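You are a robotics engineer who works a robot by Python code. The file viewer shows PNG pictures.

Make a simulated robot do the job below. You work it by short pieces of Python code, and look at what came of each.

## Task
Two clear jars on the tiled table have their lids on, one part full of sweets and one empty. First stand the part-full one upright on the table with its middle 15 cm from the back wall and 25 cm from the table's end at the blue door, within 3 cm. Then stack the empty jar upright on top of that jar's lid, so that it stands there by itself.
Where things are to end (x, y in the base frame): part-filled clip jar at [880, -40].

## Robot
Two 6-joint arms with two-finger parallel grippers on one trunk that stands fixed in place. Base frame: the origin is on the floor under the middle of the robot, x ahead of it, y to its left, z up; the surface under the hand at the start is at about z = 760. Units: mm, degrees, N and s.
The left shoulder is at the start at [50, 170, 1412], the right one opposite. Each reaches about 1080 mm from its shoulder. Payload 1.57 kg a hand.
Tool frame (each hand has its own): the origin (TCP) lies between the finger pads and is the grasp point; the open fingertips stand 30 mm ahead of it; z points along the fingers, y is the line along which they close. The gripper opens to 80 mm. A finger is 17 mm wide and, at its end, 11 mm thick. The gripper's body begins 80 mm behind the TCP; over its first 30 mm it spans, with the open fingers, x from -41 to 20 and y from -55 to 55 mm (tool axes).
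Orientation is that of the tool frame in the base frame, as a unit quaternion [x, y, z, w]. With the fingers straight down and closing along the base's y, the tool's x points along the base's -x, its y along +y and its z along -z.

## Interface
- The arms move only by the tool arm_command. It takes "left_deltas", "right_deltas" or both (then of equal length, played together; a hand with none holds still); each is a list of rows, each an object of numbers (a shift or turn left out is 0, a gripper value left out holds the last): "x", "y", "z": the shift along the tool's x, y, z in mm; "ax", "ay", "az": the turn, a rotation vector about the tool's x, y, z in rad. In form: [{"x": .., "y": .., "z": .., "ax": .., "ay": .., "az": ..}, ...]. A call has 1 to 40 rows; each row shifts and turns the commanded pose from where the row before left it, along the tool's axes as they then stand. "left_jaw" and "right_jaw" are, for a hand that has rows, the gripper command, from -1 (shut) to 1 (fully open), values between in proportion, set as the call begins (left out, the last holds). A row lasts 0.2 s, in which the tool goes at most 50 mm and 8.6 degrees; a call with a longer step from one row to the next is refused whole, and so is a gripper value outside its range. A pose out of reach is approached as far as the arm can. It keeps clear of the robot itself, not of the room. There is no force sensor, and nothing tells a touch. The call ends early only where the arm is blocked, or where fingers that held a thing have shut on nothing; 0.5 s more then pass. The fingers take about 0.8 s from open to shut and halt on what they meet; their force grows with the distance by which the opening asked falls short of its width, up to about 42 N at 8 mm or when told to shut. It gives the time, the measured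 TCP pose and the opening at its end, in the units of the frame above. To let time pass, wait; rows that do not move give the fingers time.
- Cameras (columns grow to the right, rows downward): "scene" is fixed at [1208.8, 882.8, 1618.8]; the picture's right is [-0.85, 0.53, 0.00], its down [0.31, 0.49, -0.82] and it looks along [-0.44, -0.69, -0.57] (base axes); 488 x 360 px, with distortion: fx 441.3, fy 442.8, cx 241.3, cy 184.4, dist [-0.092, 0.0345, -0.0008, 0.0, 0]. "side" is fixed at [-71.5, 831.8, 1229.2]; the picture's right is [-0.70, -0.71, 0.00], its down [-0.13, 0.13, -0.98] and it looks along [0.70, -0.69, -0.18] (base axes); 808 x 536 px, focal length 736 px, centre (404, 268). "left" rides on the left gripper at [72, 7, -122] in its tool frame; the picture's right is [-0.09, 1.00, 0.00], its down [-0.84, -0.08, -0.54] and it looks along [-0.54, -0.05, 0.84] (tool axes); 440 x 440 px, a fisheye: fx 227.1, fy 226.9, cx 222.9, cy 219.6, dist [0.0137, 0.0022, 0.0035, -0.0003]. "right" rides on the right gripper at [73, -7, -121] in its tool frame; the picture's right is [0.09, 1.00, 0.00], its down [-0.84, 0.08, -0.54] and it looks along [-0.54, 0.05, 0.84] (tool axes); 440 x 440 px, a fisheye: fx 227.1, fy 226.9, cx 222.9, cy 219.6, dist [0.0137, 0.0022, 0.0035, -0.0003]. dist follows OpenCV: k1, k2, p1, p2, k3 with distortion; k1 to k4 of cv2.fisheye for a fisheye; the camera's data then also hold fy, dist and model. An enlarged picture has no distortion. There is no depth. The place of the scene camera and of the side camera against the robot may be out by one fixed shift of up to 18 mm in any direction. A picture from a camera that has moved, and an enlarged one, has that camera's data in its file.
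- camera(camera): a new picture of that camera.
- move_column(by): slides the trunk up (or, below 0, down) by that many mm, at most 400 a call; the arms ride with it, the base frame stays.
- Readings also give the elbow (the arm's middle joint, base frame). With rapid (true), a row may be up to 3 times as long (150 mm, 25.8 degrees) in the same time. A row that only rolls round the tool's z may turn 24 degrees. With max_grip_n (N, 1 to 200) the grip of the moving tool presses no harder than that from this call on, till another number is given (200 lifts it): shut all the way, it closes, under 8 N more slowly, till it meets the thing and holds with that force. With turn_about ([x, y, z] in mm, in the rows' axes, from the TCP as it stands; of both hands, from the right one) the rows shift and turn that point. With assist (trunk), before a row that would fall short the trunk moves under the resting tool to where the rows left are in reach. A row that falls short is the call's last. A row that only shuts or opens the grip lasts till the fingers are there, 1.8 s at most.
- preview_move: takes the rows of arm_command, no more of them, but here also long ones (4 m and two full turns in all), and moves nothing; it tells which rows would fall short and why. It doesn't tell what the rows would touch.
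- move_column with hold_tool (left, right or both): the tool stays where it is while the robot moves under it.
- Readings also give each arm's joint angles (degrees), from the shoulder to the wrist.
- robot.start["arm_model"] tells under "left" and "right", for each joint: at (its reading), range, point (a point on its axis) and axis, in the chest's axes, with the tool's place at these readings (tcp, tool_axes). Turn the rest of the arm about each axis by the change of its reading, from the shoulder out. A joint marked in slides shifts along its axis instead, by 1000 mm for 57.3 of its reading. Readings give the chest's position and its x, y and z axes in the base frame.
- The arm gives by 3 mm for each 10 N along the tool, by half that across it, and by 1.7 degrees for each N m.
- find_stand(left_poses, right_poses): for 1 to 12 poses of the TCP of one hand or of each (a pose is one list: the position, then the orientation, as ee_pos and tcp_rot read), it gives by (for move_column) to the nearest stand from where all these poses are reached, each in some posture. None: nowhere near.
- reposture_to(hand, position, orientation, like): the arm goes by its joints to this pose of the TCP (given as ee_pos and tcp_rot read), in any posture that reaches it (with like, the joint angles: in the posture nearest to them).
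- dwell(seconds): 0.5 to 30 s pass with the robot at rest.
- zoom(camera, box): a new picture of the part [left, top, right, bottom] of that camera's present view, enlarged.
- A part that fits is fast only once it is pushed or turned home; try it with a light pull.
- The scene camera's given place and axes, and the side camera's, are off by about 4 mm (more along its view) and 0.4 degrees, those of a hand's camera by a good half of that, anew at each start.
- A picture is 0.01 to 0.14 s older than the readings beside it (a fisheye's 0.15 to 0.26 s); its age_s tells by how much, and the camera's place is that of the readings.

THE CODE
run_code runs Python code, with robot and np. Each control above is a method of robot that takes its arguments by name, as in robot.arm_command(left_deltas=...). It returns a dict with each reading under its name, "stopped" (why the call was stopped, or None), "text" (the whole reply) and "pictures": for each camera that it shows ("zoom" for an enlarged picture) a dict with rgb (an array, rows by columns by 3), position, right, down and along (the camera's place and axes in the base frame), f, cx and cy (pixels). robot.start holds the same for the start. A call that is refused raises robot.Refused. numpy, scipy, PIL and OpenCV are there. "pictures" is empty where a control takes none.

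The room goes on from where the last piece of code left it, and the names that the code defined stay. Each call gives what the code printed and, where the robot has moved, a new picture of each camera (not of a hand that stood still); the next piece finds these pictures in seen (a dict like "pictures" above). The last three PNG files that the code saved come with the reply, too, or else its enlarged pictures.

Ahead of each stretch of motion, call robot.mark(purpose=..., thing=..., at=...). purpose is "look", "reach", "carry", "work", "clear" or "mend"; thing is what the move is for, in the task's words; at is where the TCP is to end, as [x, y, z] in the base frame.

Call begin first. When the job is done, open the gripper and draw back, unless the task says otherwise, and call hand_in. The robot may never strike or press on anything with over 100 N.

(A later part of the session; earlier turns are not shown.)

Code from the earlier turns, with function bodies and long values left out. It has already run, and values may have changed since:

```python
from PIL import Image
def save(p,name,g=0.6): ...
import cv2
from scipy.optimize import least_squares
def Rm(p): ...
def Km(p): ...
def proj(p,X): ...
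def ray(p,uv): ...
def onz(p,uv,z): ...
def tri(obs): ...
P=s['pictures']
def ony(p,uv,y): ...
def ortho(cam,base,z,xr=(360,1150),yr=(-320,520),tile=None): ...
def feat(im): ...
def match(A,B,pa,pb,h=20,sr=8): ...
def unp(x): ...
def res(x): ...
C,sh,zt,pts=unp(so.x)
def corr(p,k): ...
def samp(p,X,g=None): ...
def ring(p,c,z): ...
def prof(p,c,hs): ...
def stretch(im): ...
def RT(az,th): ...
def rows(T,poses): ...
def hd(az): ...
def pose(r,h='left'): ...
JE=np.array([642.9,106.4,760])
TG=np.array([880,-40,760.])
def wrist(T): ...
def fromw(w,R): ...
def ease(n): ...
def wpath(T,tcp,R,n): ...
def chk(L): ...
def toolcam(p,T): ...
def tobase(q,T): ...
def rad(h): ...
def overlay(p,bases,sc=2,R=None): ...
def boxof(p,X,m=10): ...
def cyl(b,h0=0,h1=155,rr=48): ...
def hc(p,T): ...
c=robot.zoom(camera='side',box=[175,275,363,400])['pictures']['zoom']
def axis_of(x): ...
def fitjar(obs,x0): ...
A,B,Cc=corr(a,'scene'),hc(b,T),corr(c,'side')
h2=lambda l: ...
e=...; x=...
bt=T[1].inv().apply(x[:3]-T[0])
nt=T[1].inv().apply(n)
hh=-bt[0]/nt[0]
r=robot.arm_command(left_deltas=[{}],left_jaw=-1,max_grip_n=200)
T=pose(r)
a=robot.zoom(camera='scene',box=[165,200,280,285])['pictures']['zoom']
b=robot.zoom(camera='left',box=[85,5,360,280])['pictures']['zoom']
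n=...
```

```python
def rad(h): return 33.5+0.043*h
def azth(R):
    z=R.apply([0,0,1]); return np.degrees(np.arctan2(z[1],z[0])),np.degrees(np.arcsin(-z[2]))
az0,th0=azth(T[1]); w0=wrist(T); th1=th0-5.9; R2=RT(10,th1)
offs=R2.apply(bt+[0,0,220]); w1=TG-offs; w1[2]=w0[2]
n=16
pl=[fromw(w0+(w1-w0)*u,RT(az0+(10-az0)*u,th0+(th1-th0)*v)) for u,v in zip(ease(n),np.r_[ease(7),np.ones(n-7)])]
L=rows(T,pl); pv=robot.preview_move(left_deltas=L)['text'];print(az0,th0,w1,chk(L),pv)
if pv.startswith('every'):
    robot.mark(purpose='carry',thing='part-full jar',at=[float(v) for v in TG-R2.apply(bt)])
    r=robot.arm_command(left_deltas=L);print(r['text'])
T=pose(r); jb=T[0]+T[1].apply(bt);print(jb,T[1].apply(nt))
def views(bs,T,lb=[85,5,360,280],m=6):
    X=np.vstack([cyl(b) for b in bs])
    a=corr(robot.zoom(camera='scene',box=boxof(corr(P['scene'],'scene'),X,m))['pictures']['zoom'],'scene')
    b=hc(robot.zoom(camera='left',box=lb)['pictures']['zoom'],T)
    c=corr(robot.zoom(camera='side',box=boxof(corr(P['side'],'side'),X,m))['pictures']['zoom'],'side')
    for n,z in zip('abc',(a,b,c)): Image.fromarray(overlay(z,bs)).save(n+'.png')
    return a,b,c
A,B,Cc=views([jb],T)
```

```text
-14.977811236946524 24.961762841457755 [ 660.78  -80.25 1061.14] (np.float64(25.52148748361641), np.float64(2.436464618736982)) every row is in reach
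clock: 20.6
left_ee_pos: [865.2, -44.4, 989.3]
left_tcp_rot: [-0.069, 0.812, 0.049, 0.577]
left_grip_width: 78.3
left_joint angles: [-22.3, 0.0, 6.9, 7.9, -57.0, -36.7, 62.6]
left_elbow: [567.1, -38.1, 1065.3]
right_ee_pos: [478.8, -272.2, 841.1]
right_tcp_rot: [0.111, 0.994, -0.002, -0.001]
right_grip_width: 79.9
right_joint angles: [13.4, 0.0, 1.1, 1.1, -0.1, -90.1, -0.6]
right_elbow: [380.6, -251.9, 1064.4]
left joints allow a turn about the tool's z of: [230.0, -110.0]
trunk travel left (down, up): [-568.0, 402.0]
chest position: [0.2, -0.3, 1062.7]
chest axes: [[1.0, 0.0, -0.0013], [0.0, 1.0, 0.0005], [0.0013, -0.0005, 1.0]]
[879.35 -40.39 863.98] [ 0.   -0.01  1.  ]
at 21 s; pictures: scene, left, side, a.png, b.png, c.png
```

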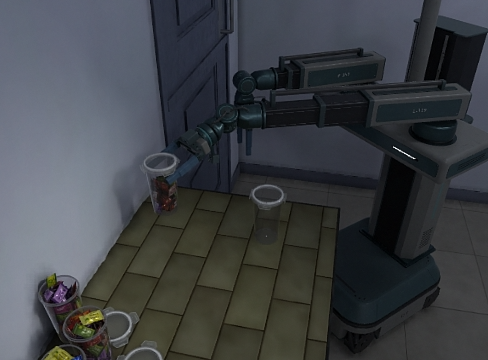

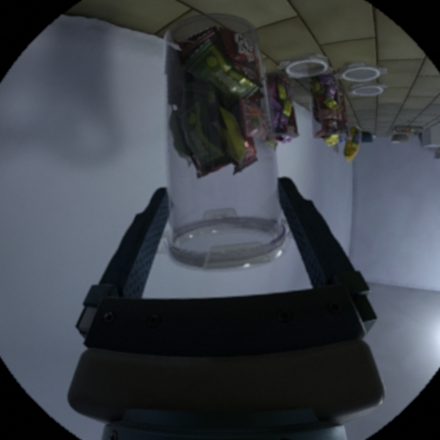

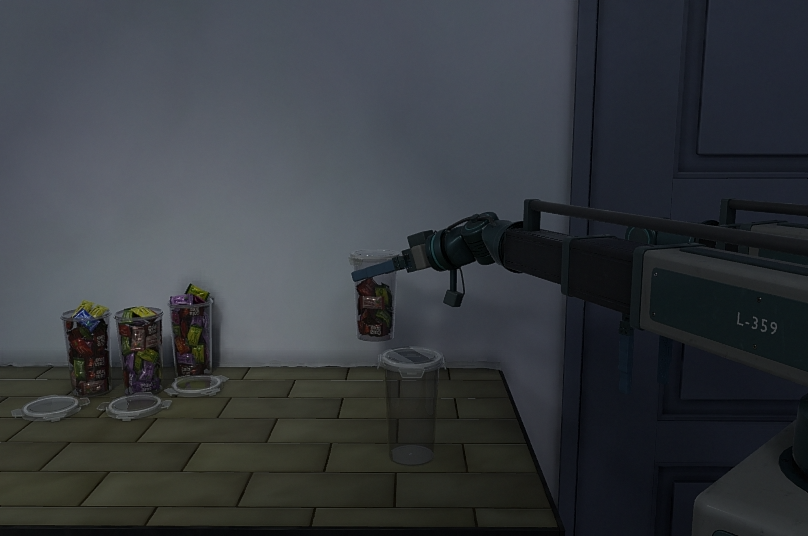

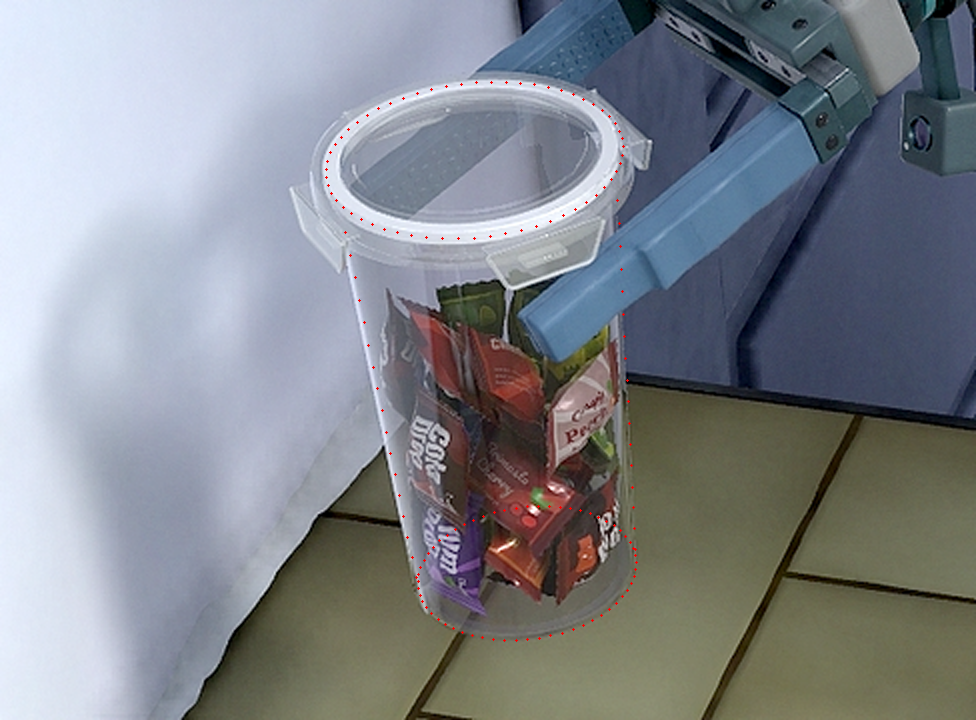

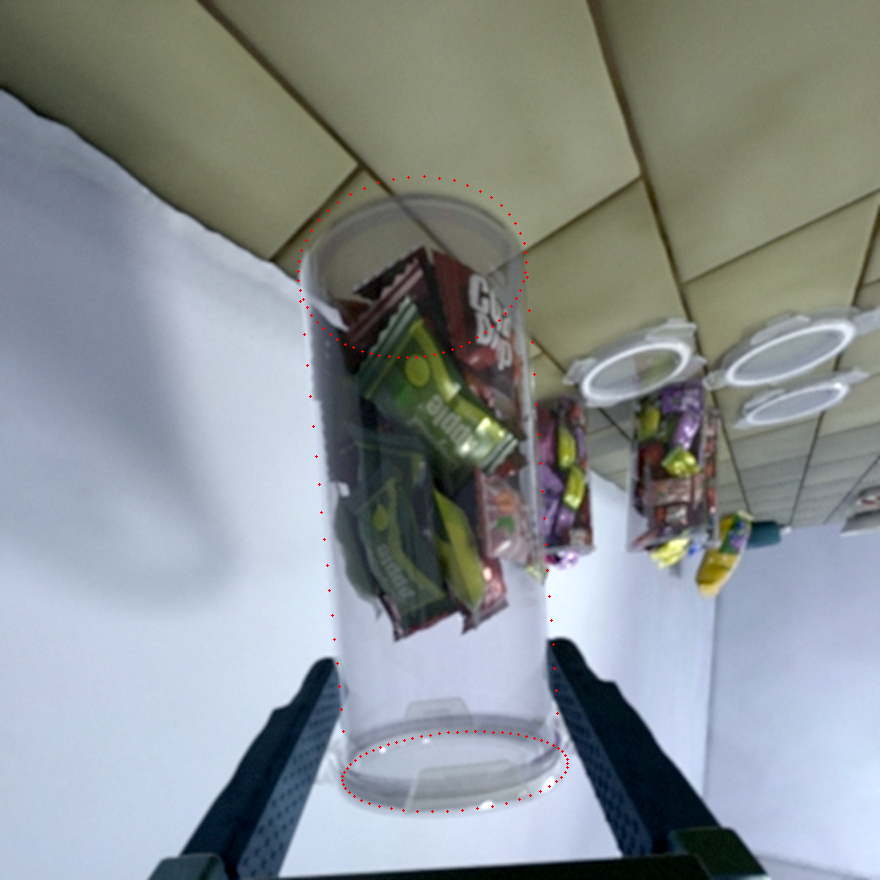

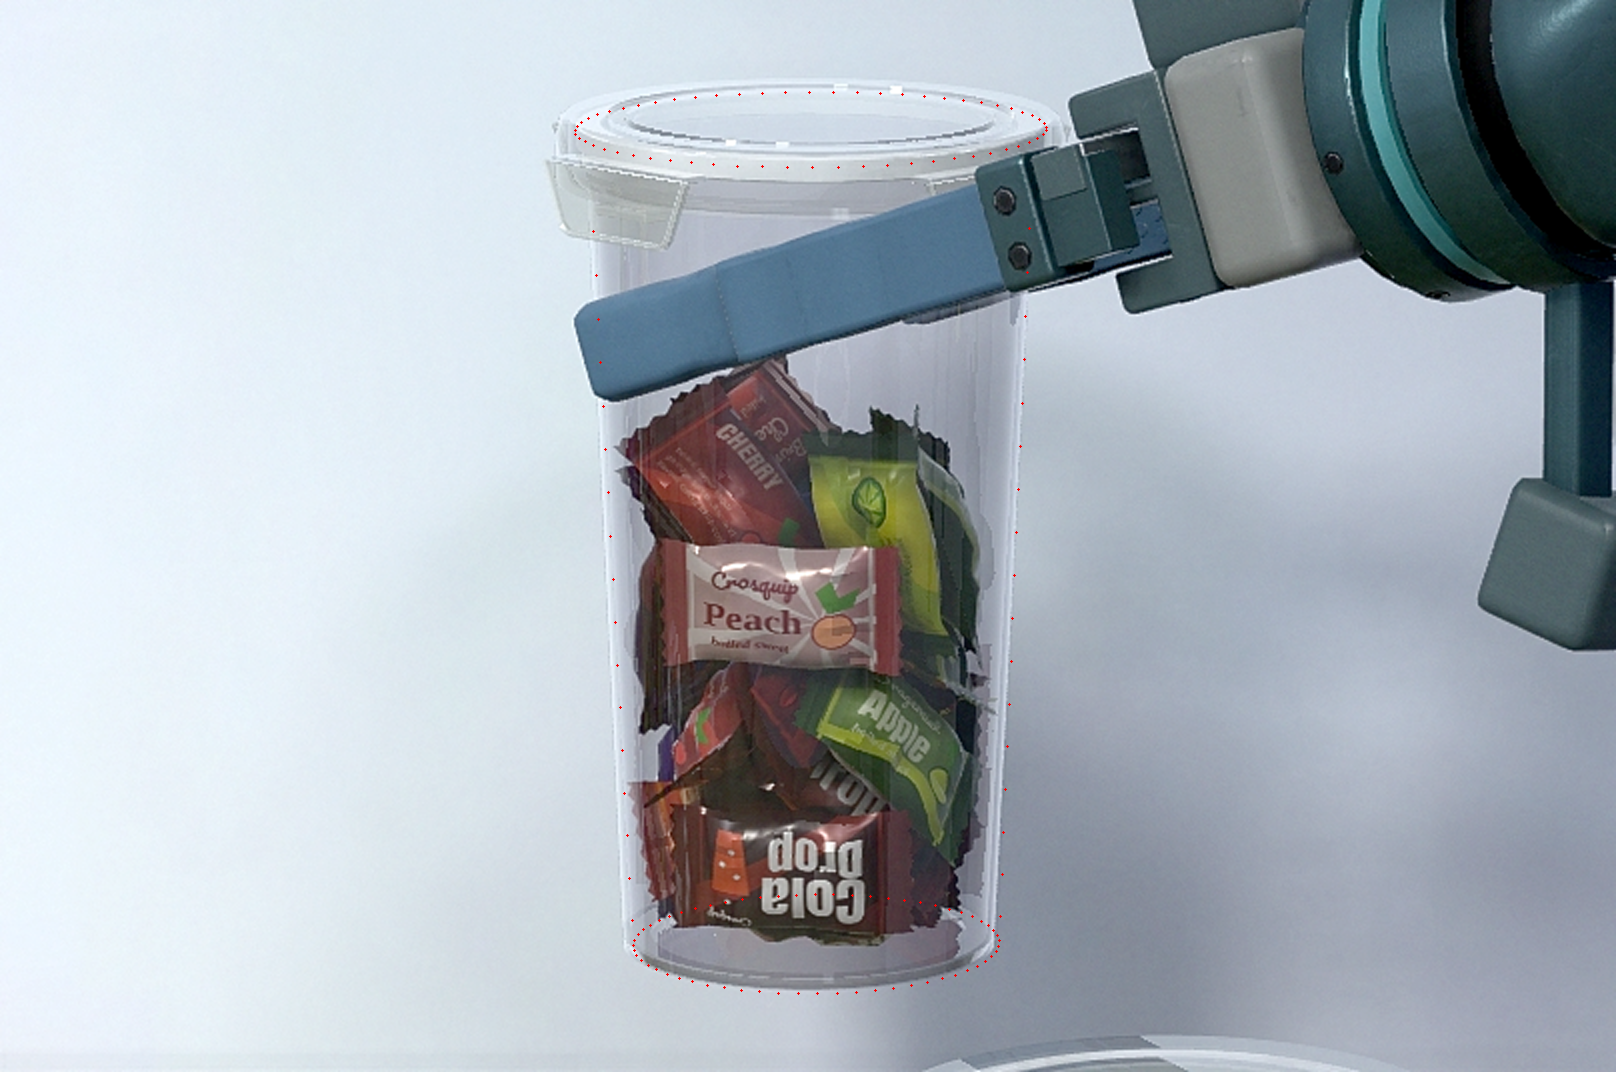

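```python
r=robot.move_column(by=-104.5);print(r['text'])
T=pose(r); jb=T[0]+T[1].apply(bt);print(jb,T[1].apply(nt))
A,B,Cc=views([np.r_[jb[:2],760]],T)
```

```text
clock: 22.3
left_ee_pos: [865.6, -45.0, 885.8]
left_tcp_rot: [-0.07, 0.812, 0.049, 0.578]
left_grip_width: 78.3
left_joint angles: [-22.3, 0.0, 6.9, 7.9, -57.1, -36.7, 62.7]
left_elbow: [568.1, -43.3, 956.3]
right_ee_pos: [477.4, -271.8, 736.3]
right_tcp_rot: [0.111, 0.994, -0.002, -0.001]
right_grip_width: 79.9
right_joint angles: [13.4, 0.0, 1.1, 1.1, -0.1, -90.1, -0.6]
right_elbow: [380.8, -244.8, 959.7]
trunk travel left (down, up): [-464.0, 506.0]
chest position: [1.3, -0.7, 958.2]
chest axes: [[1.0, 0.0001, -0.0011], [-0.0001, 1.0, 0.0004], [0.0011, -0.0004, 1.0]]
[879.96 -41.1  760.5 ] [ 0.   -0.01  1.  ]
at 22 s; pictures: scene, right, left, side, a.png, b.png, c.png
```

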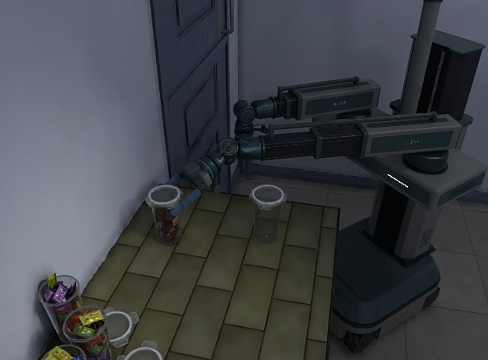

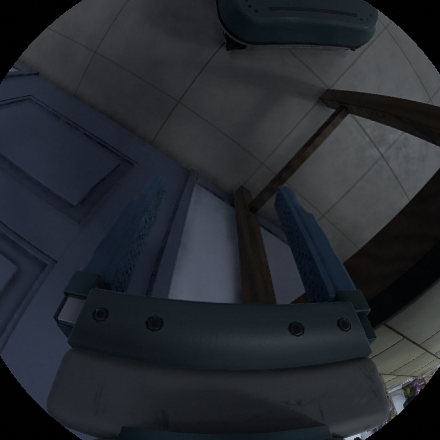

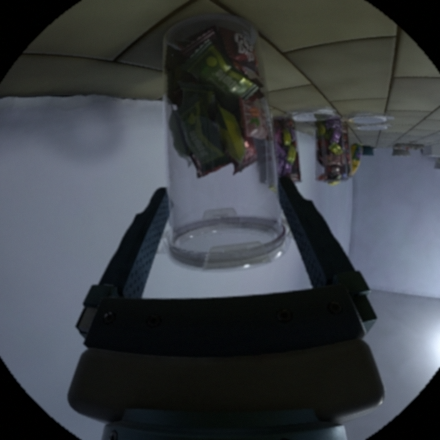

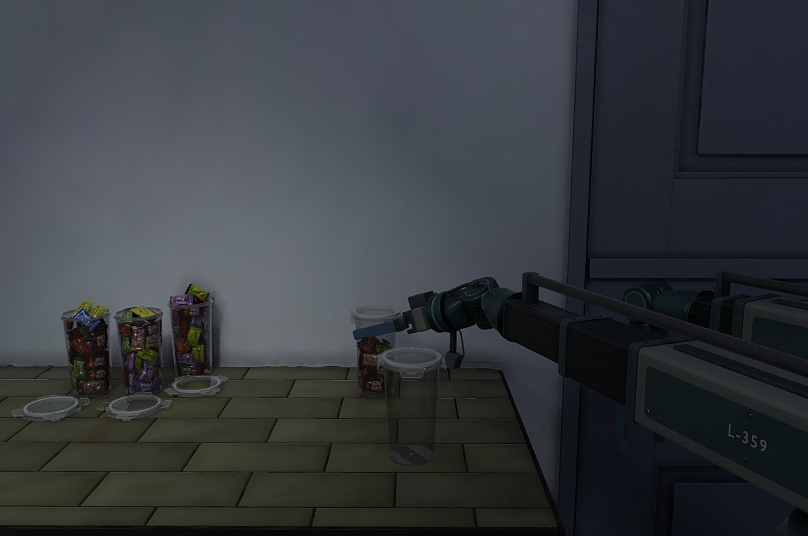

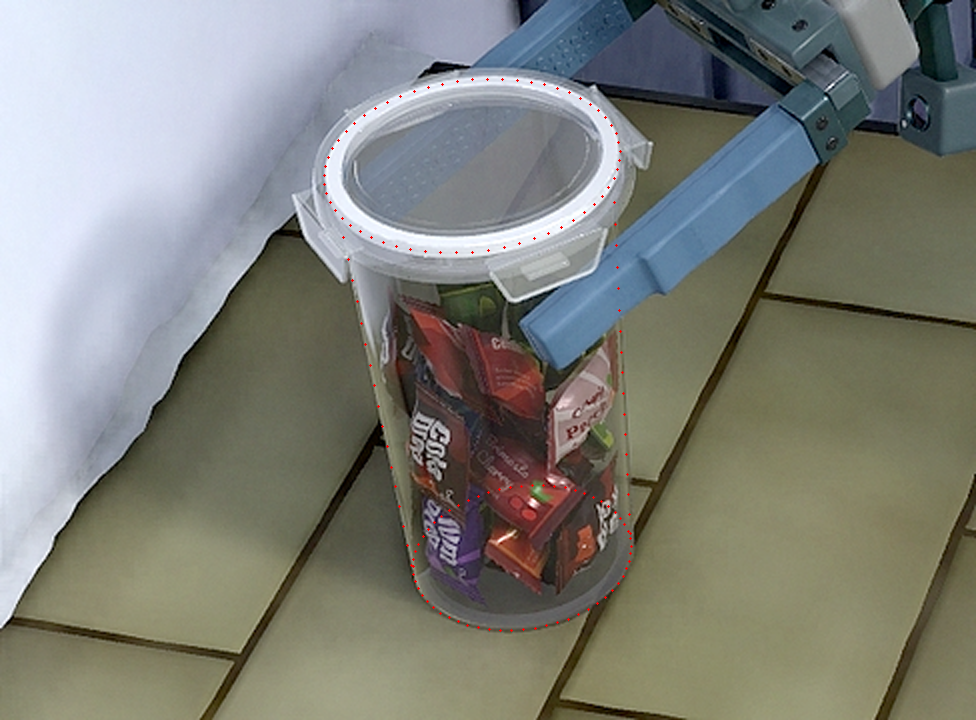

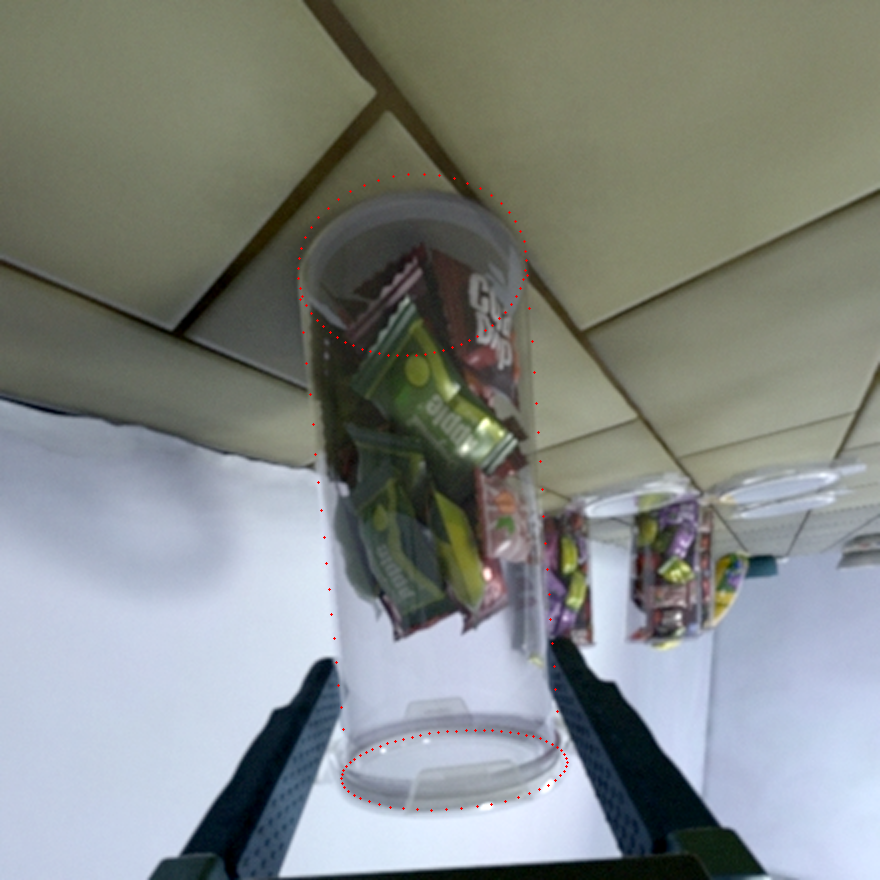

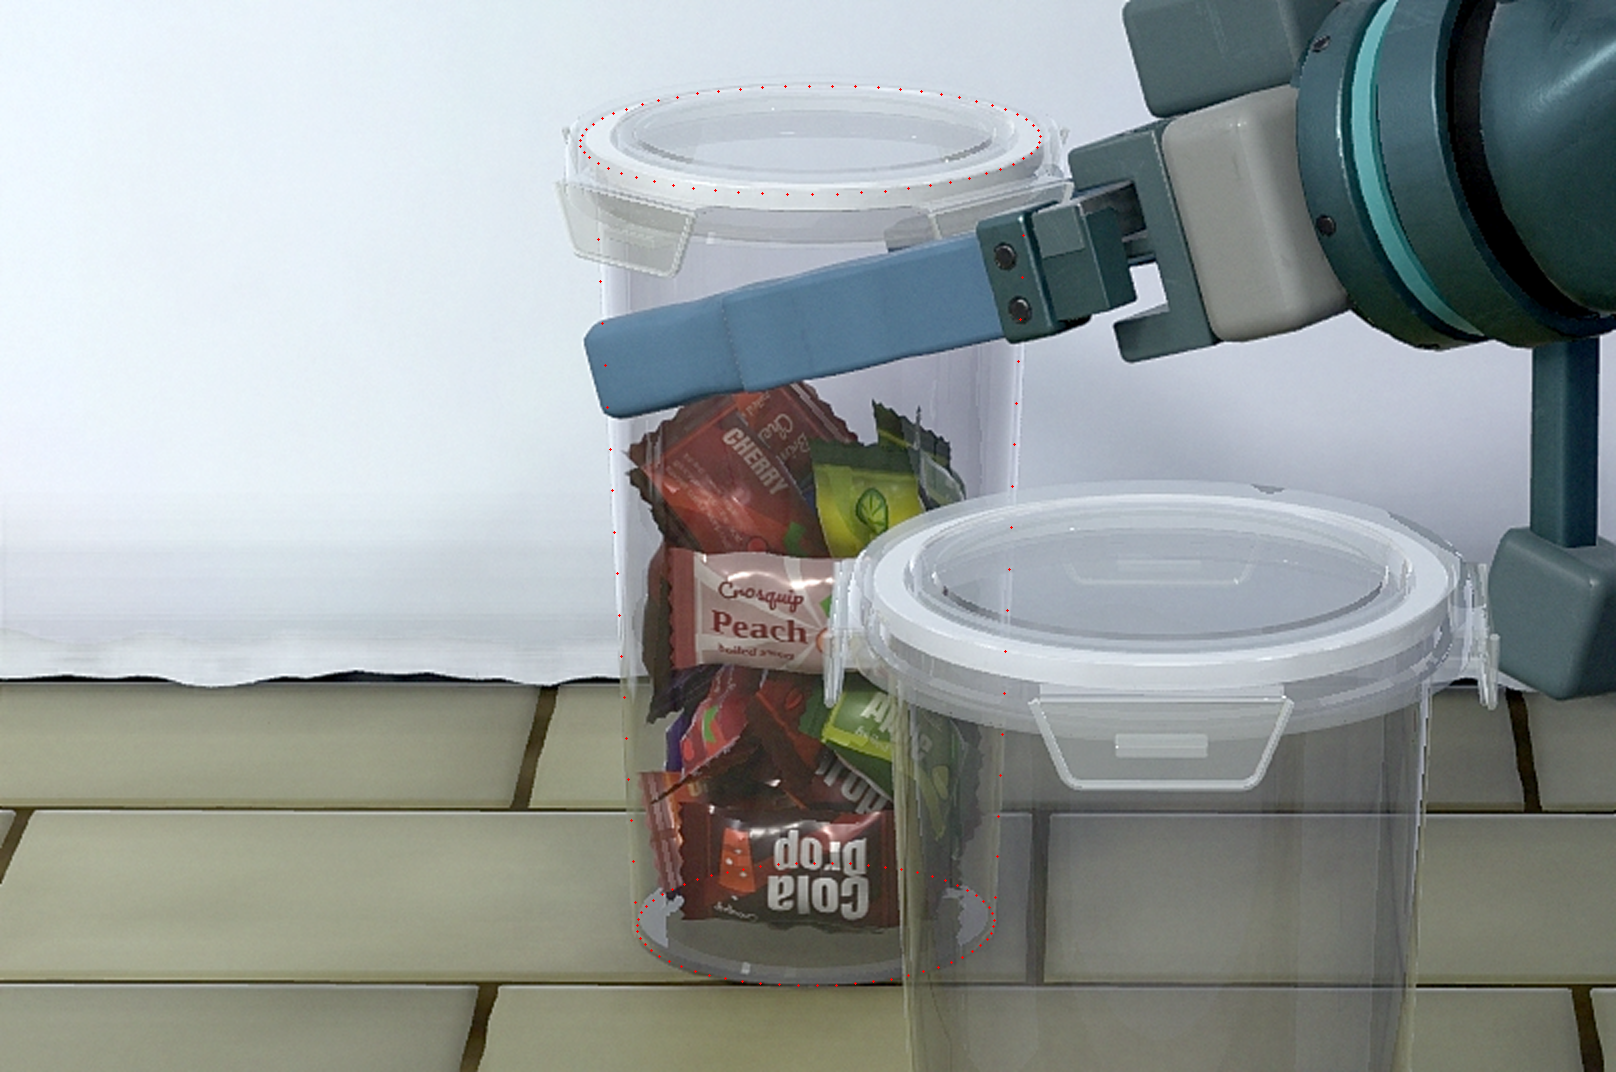

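```python
robot.mark(purpose='clear',thing='part-full jar',at=[float(v) for v in T[0]-80*hd(10)+[0,0,-52]])
r=robot.arm_command(left_deltas=[{}],left_jaw=1);print(r['left_grip_width'],r['left_ee_pos'],r['clock'])
if r['left_grip_width']>79.5:
    r=robot.move_column(by=-52);print(r['text'])
T=pose(r)
JT=np.r_[jb[:2],760]
A,B,Cc=views([JT],T,lb=[110,75,340,305])
```

```text
79.9 [865.7, -45.0, 885.3] 23.0
clock: 24.2
left_ee_pos: [863.6, -45.3, 833.3]
left_tcp_rot: [-0.069, 0.812, 0.049, 0.578]
left_grip_width: 79.9
left_joint angles: [-22.3, 0.0, 6.9, 7.9, -57.0, -36.8, 62.5]
left_elbow: [567.6, -40.6, 907.4]
right_ee_pos: [477.7, -273.2, 686.3]
right_tcp_rot: [0.111, 0.994, -0.002, -0.001]
right_grip_width: 79.9
right_joint angles: [13.4, 0.0, 1.1, 1.1, -0.1, -90.1, -0.6]
right_elbow: [382.8, -248.0, 906.0]
trunk travel left (down, up): [-412.0, 558.0]
chest position: [1.7, -1.2, 906.3]
chest axes: [[1.0, 0.0, -0.0011], [0.0, 1.0, 0.0005], [0.0011, -0.0005, 1.0]]
at 24 s; pictures: scene, right, left, side, a.png, b.png, c.png
```

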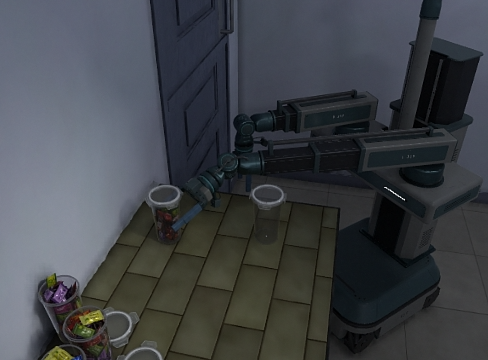

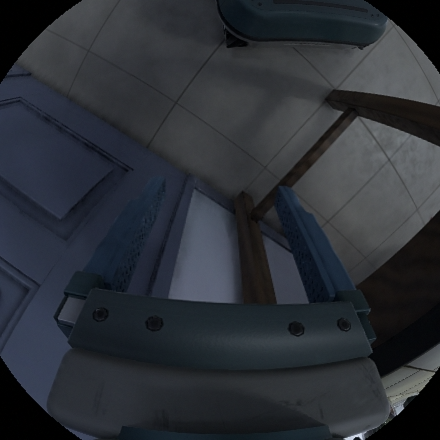

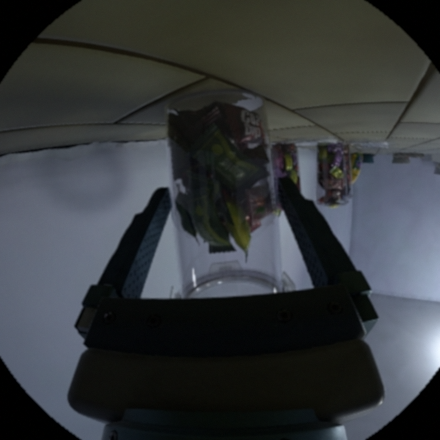

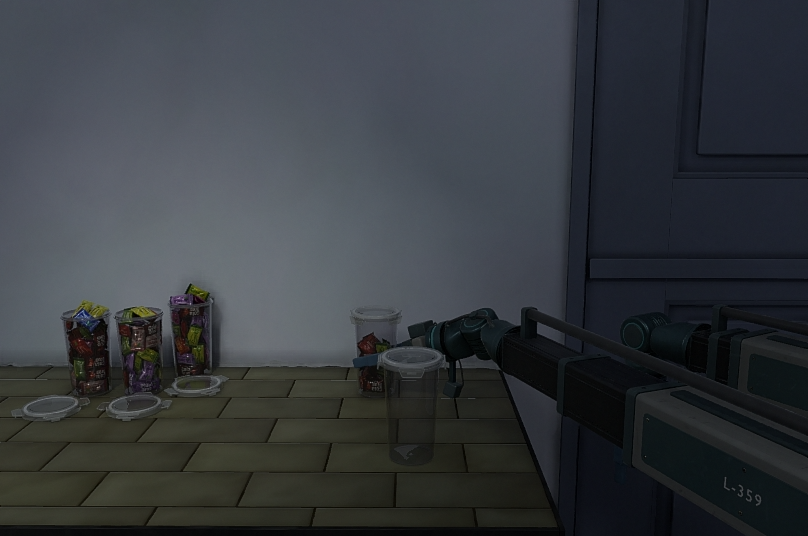

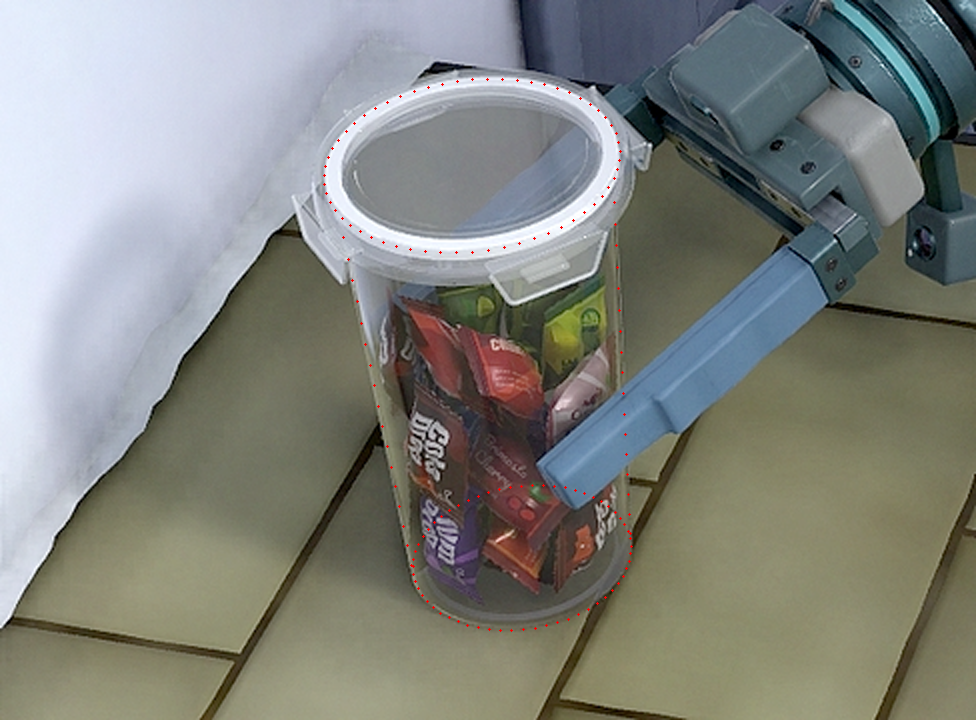

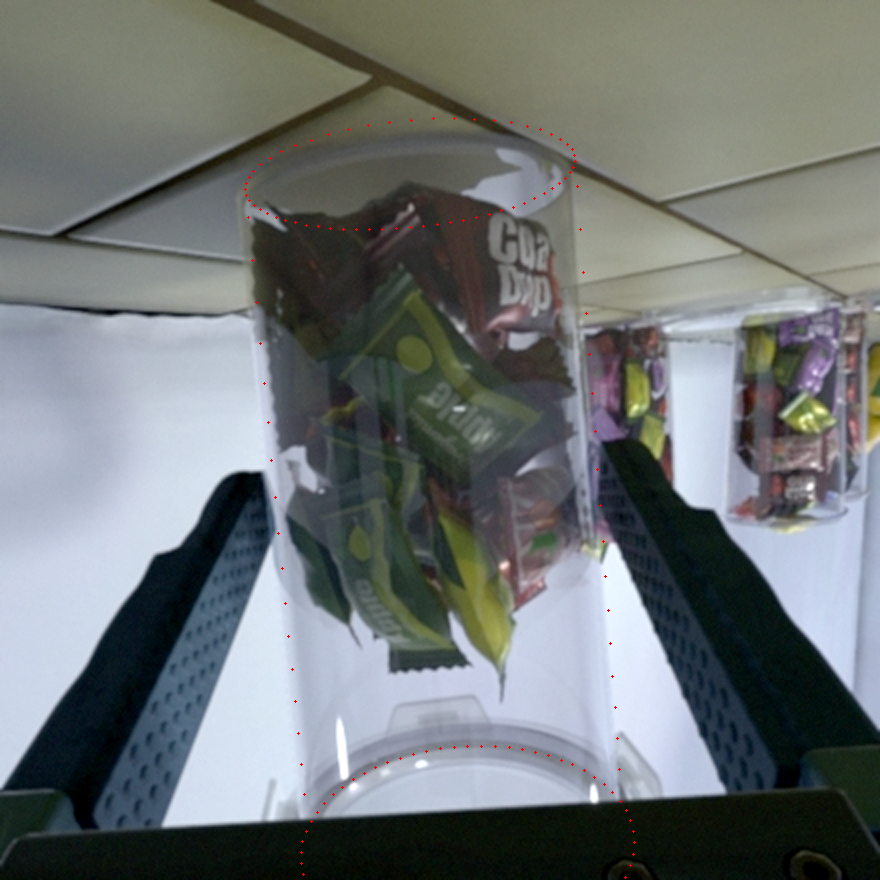

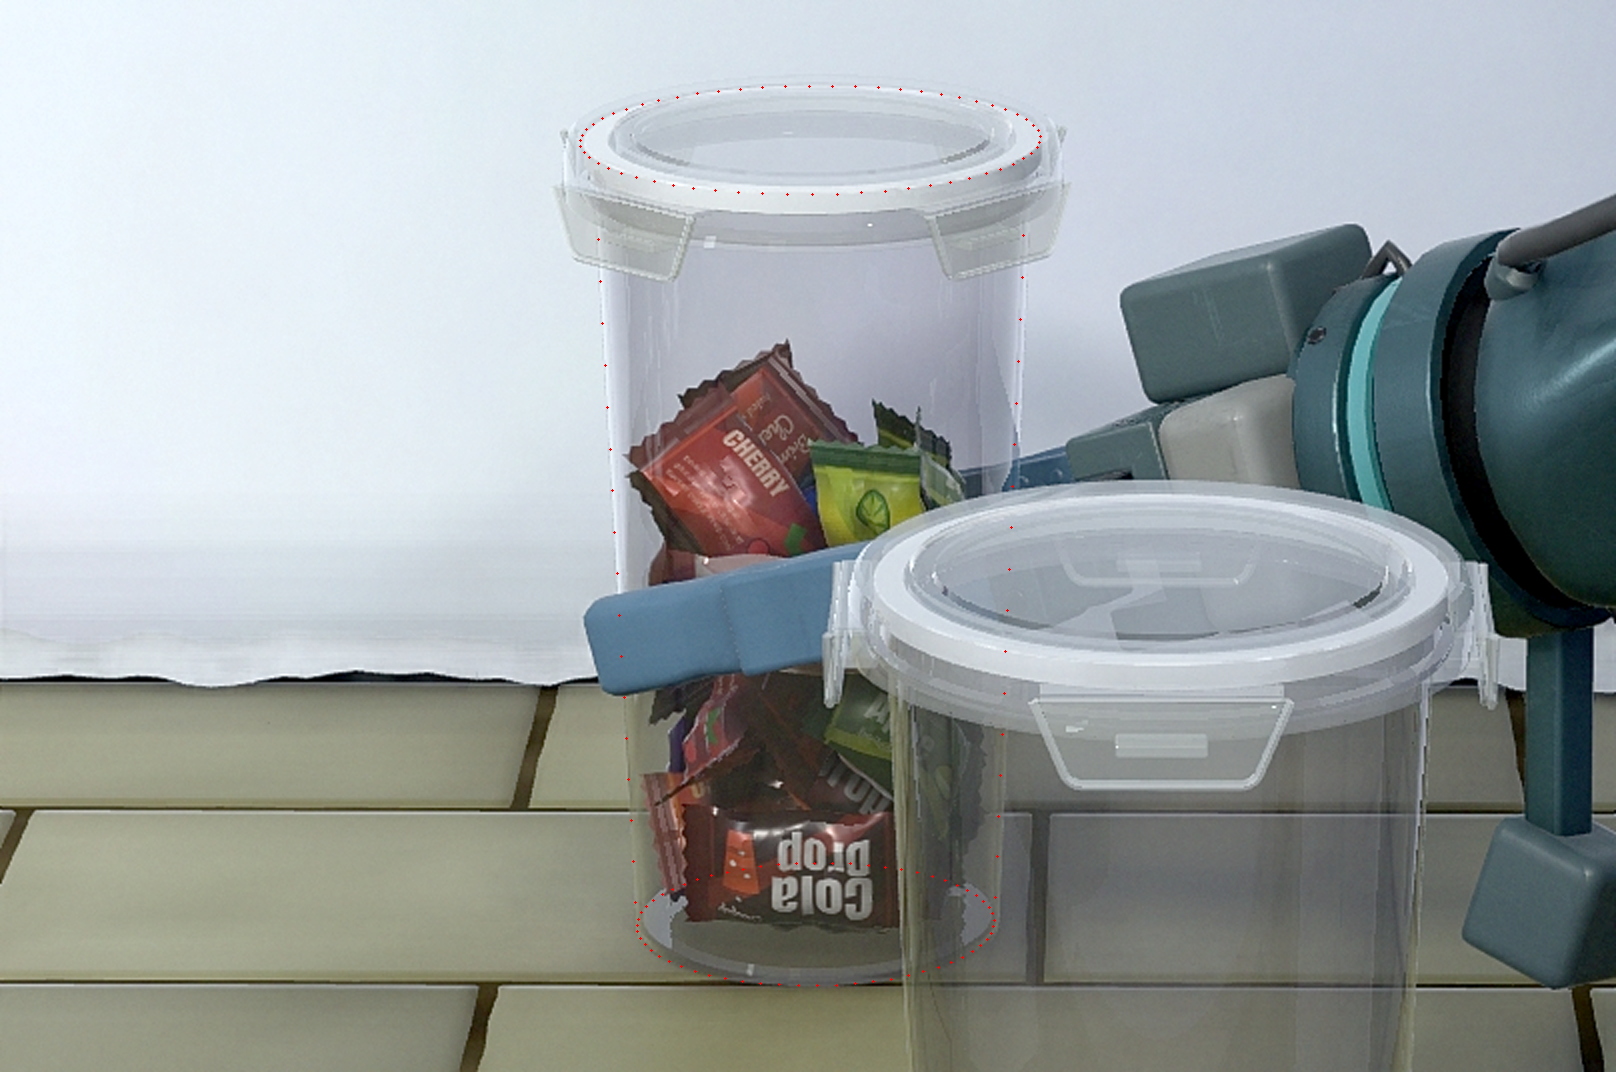

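```python
from scipy.interpolate import PchipInterpolator
def handpts():
    Pn=[[x,sg*y,z] for x in(-8.5,8.5) for y in(40,51) for sg in(-1,1) for z in np.arange(-80,31,5)]
    Pn+=[[x,y,z] for x in(-41,-10,20) for y in np.arange(-55,56,11) for z in(-80,-110)]
    Pn+=[[x,y,z] for x in(62,97) for y in(-8,22) for z in(-116,-152)]
    Pn+=[[45*np.cos(a),55*np.sin(a),z] for a in np.arange(0,6.3,.4) for z in np.arange(-260,-110,15)]
    return np.array(Pn,float)
HP=handpts()
def clear(Tp,b):
    X=Tp[0]+Tp[1].apply(HP)-b; h=X[:,2]; rr=np.hypot(X[:,0],X[:,1])-np.where(h>130,53,rad(h)+.3)
    return np.where(h>154,np.hypot(np.maximum(rr,0),h-154),np.where(h<0,np.hypot(np.maximum(rr,0),h),rr)).min()
az0,th0=azth(T[1]);w0=wrist(T);A3=45
R3=RT(A3,th0); g2=JE-3*hd(A3); g2[2]=T[0][2]; wp=wrist((g2-95*hd(A3),R3))
n=20; u=ease(n)
wk=PchipInterpolator([0,.12,.24,.75,1],np.array([w0,w0-37*hd(az0),w0-74*hd(az0),wp+[12,0.5,0],wp]))
ak=PchipInterpolator([0,.24,.5,.75,1],[az0,az0,az0+2,az0+14,A3])
pl=[fromw(wk(v),RT(float(ak(v)),th0)) for v in u]
for p_ in pl: print(p_[0],round(azth(p_[1])[0],1),round(clear(p_,JT),1),round(clear(p_,JE),1))
L=rows(T,pl);print(chk(L),robot.preview_move(left_deltas=L)['text'])
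```

```text
[861.73 -45.62 833.3 ] 9.7 1.6 78.8
[856.16 -46.57 833.3 ] 9.7 1.7 78.8
[847.04 -48.13 833.3 ] 9.7 1.8 78.8
[834.58 -50.26 833.3 ] 9.7 4.6 78.8
[819.06 -52.96 833.3 ] 9.7 12.5 79.5
[800.85 -56.18 833.3 ] 9.7 25.7 82.7
[780.42 -59.03 833.3 ] 9.7 43.3 79.4
[755.7  -60.97 833.3 ] 10.1 65.1 76.8
[727.99 -61.84 833.3 ] 10.8 89.3 73.6
[699.93 -61.58 833.3 ] 11.7 114.3 74.6
[673.52 -56.24 833.3 ] 14.0 136.1 77.0
[650.5  -44.54 833.3 ] 17.8 152.1 58.5
[633.14 -30.45 833.3 ] 22.3 163.3 41.0
[621.21 -16.4  833.3 ] 26.6 171.3 28.6
[609.22  -1.97 833.3 ] 31.2 181.1 22.2
[597.73  11.36 833.3 ] 35.7 192.2 24.1
[587.73  22.41 833.3 ] 39.5 203.0 28.8
[580.05  30.54 833.3 ] 42.5 211.8 34.7
[575.24  35.46 833.3 ] 44.4 217.6 39.3
[573.6  37.1 833.3] 45.0 219.6 41.0
(np.float64(28.062466556453835), np.float64(4.597768253527091)) every row is in reach
at 24 s; pictures: scene, side
```

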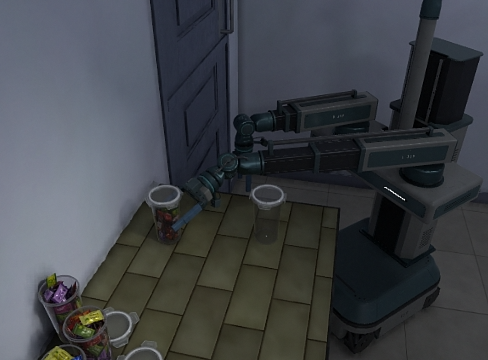

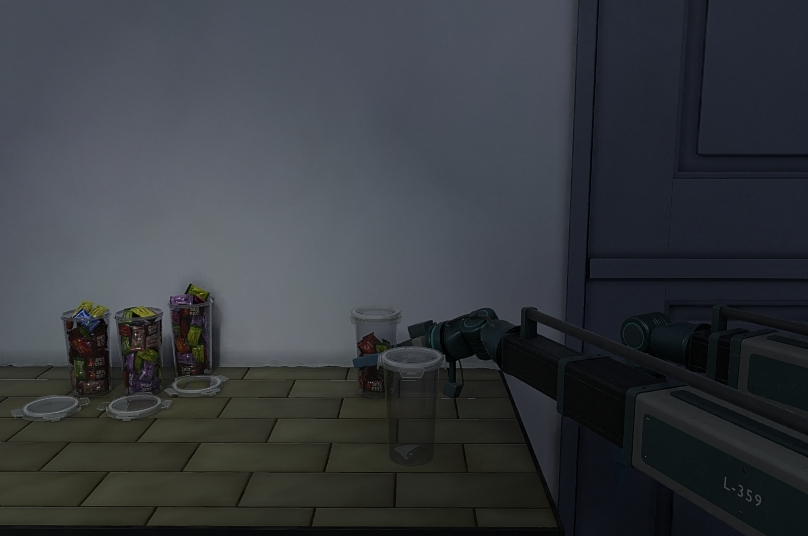

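```python
robot.mark(purpose='reach',thing='empty jar',at=[float(v) for v in g2])
r=robot.arm_command(left_deltas=L);print(r['text'])
T=pose(r);print(azth(T[1]),T[1].inv().apply(g2-T[0]))
A,B,Cc=views([JE],T,lb=[125,105,325,305])
```

```text
clock: 28.5
left_ee_pos: [575.2, 36.8, 833.5]
left_tcp_rot: [-0.314, 0.753, 0.221, 0.534]
left_grip_width: 79.9
left_joint angles: [-36.6, 0.0, 1.6, 2.5, -70.4, -82.1, 87.4]
left_elbow: [350.7, -50.5, 909.7]
right_ee_pos: [477.7, -273.2, 686.4]
right_tcp_rot: [0.111, 0.994, -0.002, -0.001]
right_grip_width: 79.9
right_joint angles: [13.4, 0.0, 1.2, 1.1, -0.1, -90.1, -0.6]
right_elbow: [381.8, -249.4, 906.0]
left joints allow a turn about the tool's z of: [260.0, -80.0]
trunk travel left (down, up): [-412.0, 558.0]
chest position: [1.4, -1.2, 906.2]
chest axes: [[1.0, 0.0, -0.0008], [0.0, 1.0, 0.0005], [0.0008, -0.0005, 1.0]]
(np.float64(45.11866483858407), np.float64(19.374422454950487)) [-31.03   1.07  88.83]
at 28 s; pictures: scene, left, side, a.png, b.png, c.png
```

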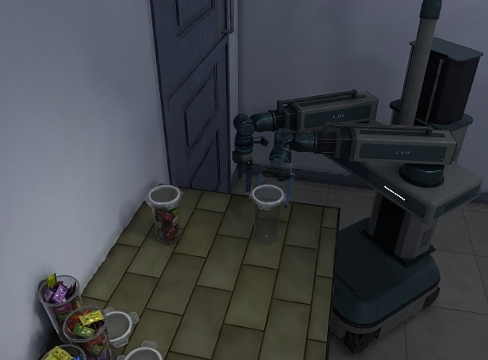

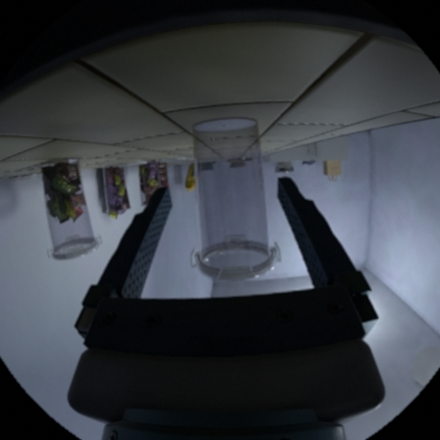

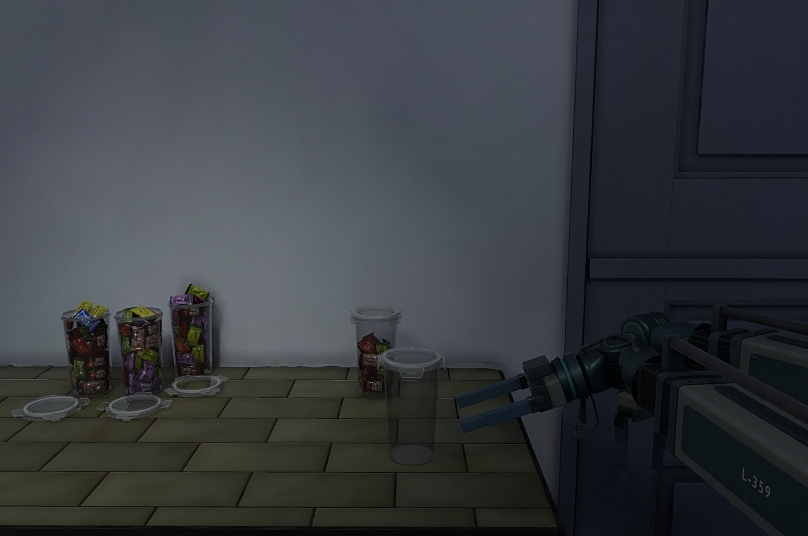

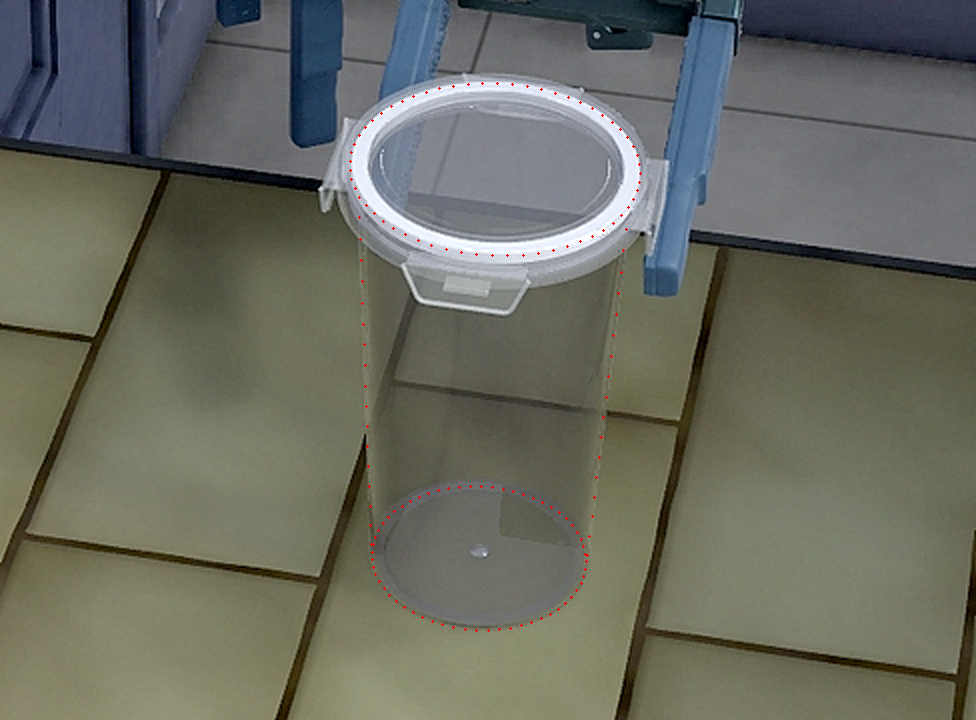

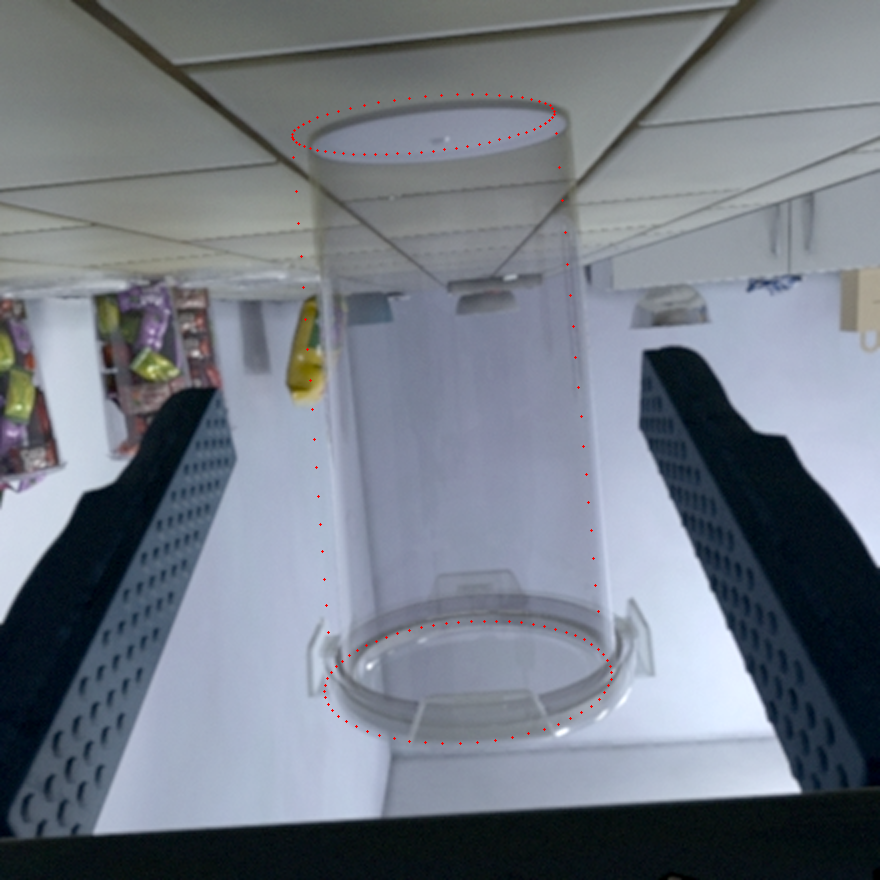

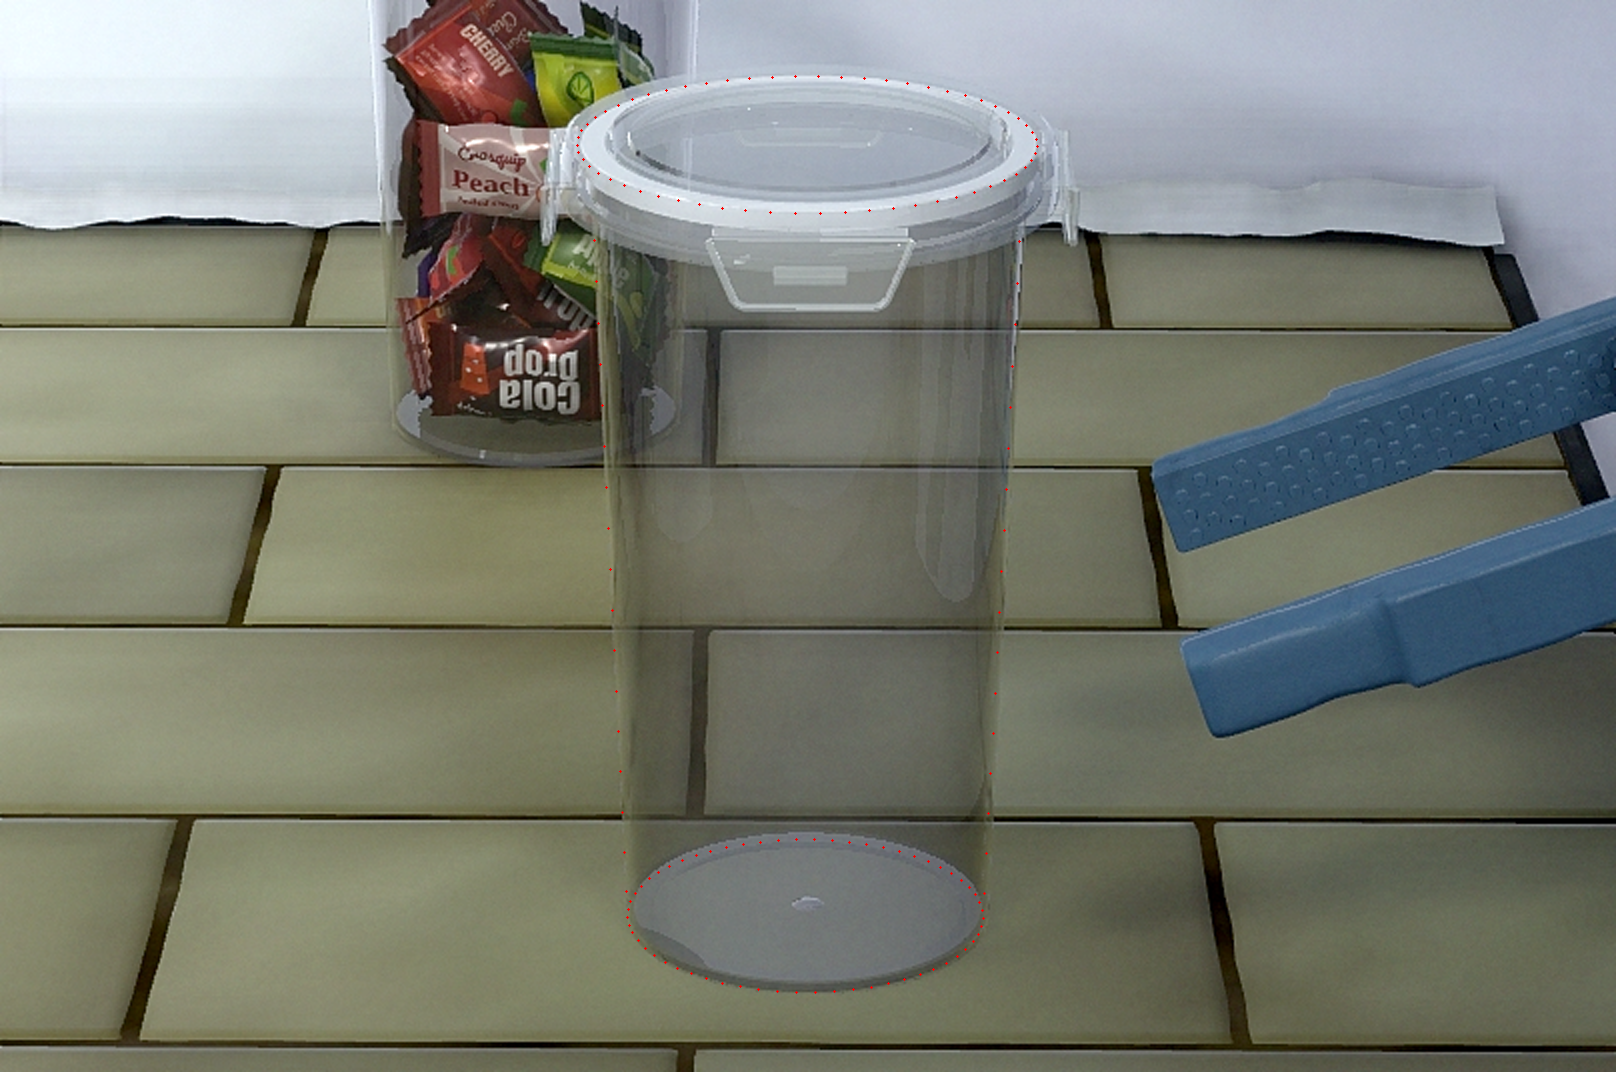

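```python
def fing(p,T,sc=2,w=40):
    im=overlay(p,[],sc)
    for sg in(-1,1):
        for xx in(-8.5,8.5):
            for zz in np.arange(-60,31,10):
                q=proj(p,T[0]+T[1].apply([xx,sg*w,zz]))[0]*sc; cv2.circle(im,(int(q[0]),int(q[1])),1,(255,0,0),-1)
    return im
def fviews(T):
    X=T[0]+T[1].apply([[x,y,z] for x in(-9,9) for y in(-52,52) for z in(-40,32)]);o=[]
    for k,n in(('scene','a'),('side','c')):
        a=corr(robot.zoom(camera=k,box=boxof(corr(P[k],k),X,5))['pictures']['zoom'],k); Image.fromarray(fing(a,T)).save(n+'.png');o.append(a)
    return o
fa,fc=fviews(T)
im=overlay(B,[])
for q in proj(B,np.c_[pts,np.full(len(pts),zt)])*2:
    if abs(q).max()<2000: cv2.circle(im,(int(q[0]),int(q[1])),2,(255,0,0),-1)
Image.fromarray(im).save('b.png')
x,e=fitjar([(B,'sil',h2([(309,170),(322,380),(340,630),(571,140),(589,350),(613,620)])),(B,'base',h2([(440,102),(440,160)]))],[643,106,760,0,0]);print(x,e,T[1].inv().apply(x[:3]+75*axis_of(x)-T[0]))
```

```text
[640.77 109.19 759.93  -0.82  -0.74] [-0.1  0.2 -0.1  0.1 -0.1  0.   0.   0. ] [-33.24   4.61  90.21]
at 28 s; pictures: a.png, c.png, b.png
```

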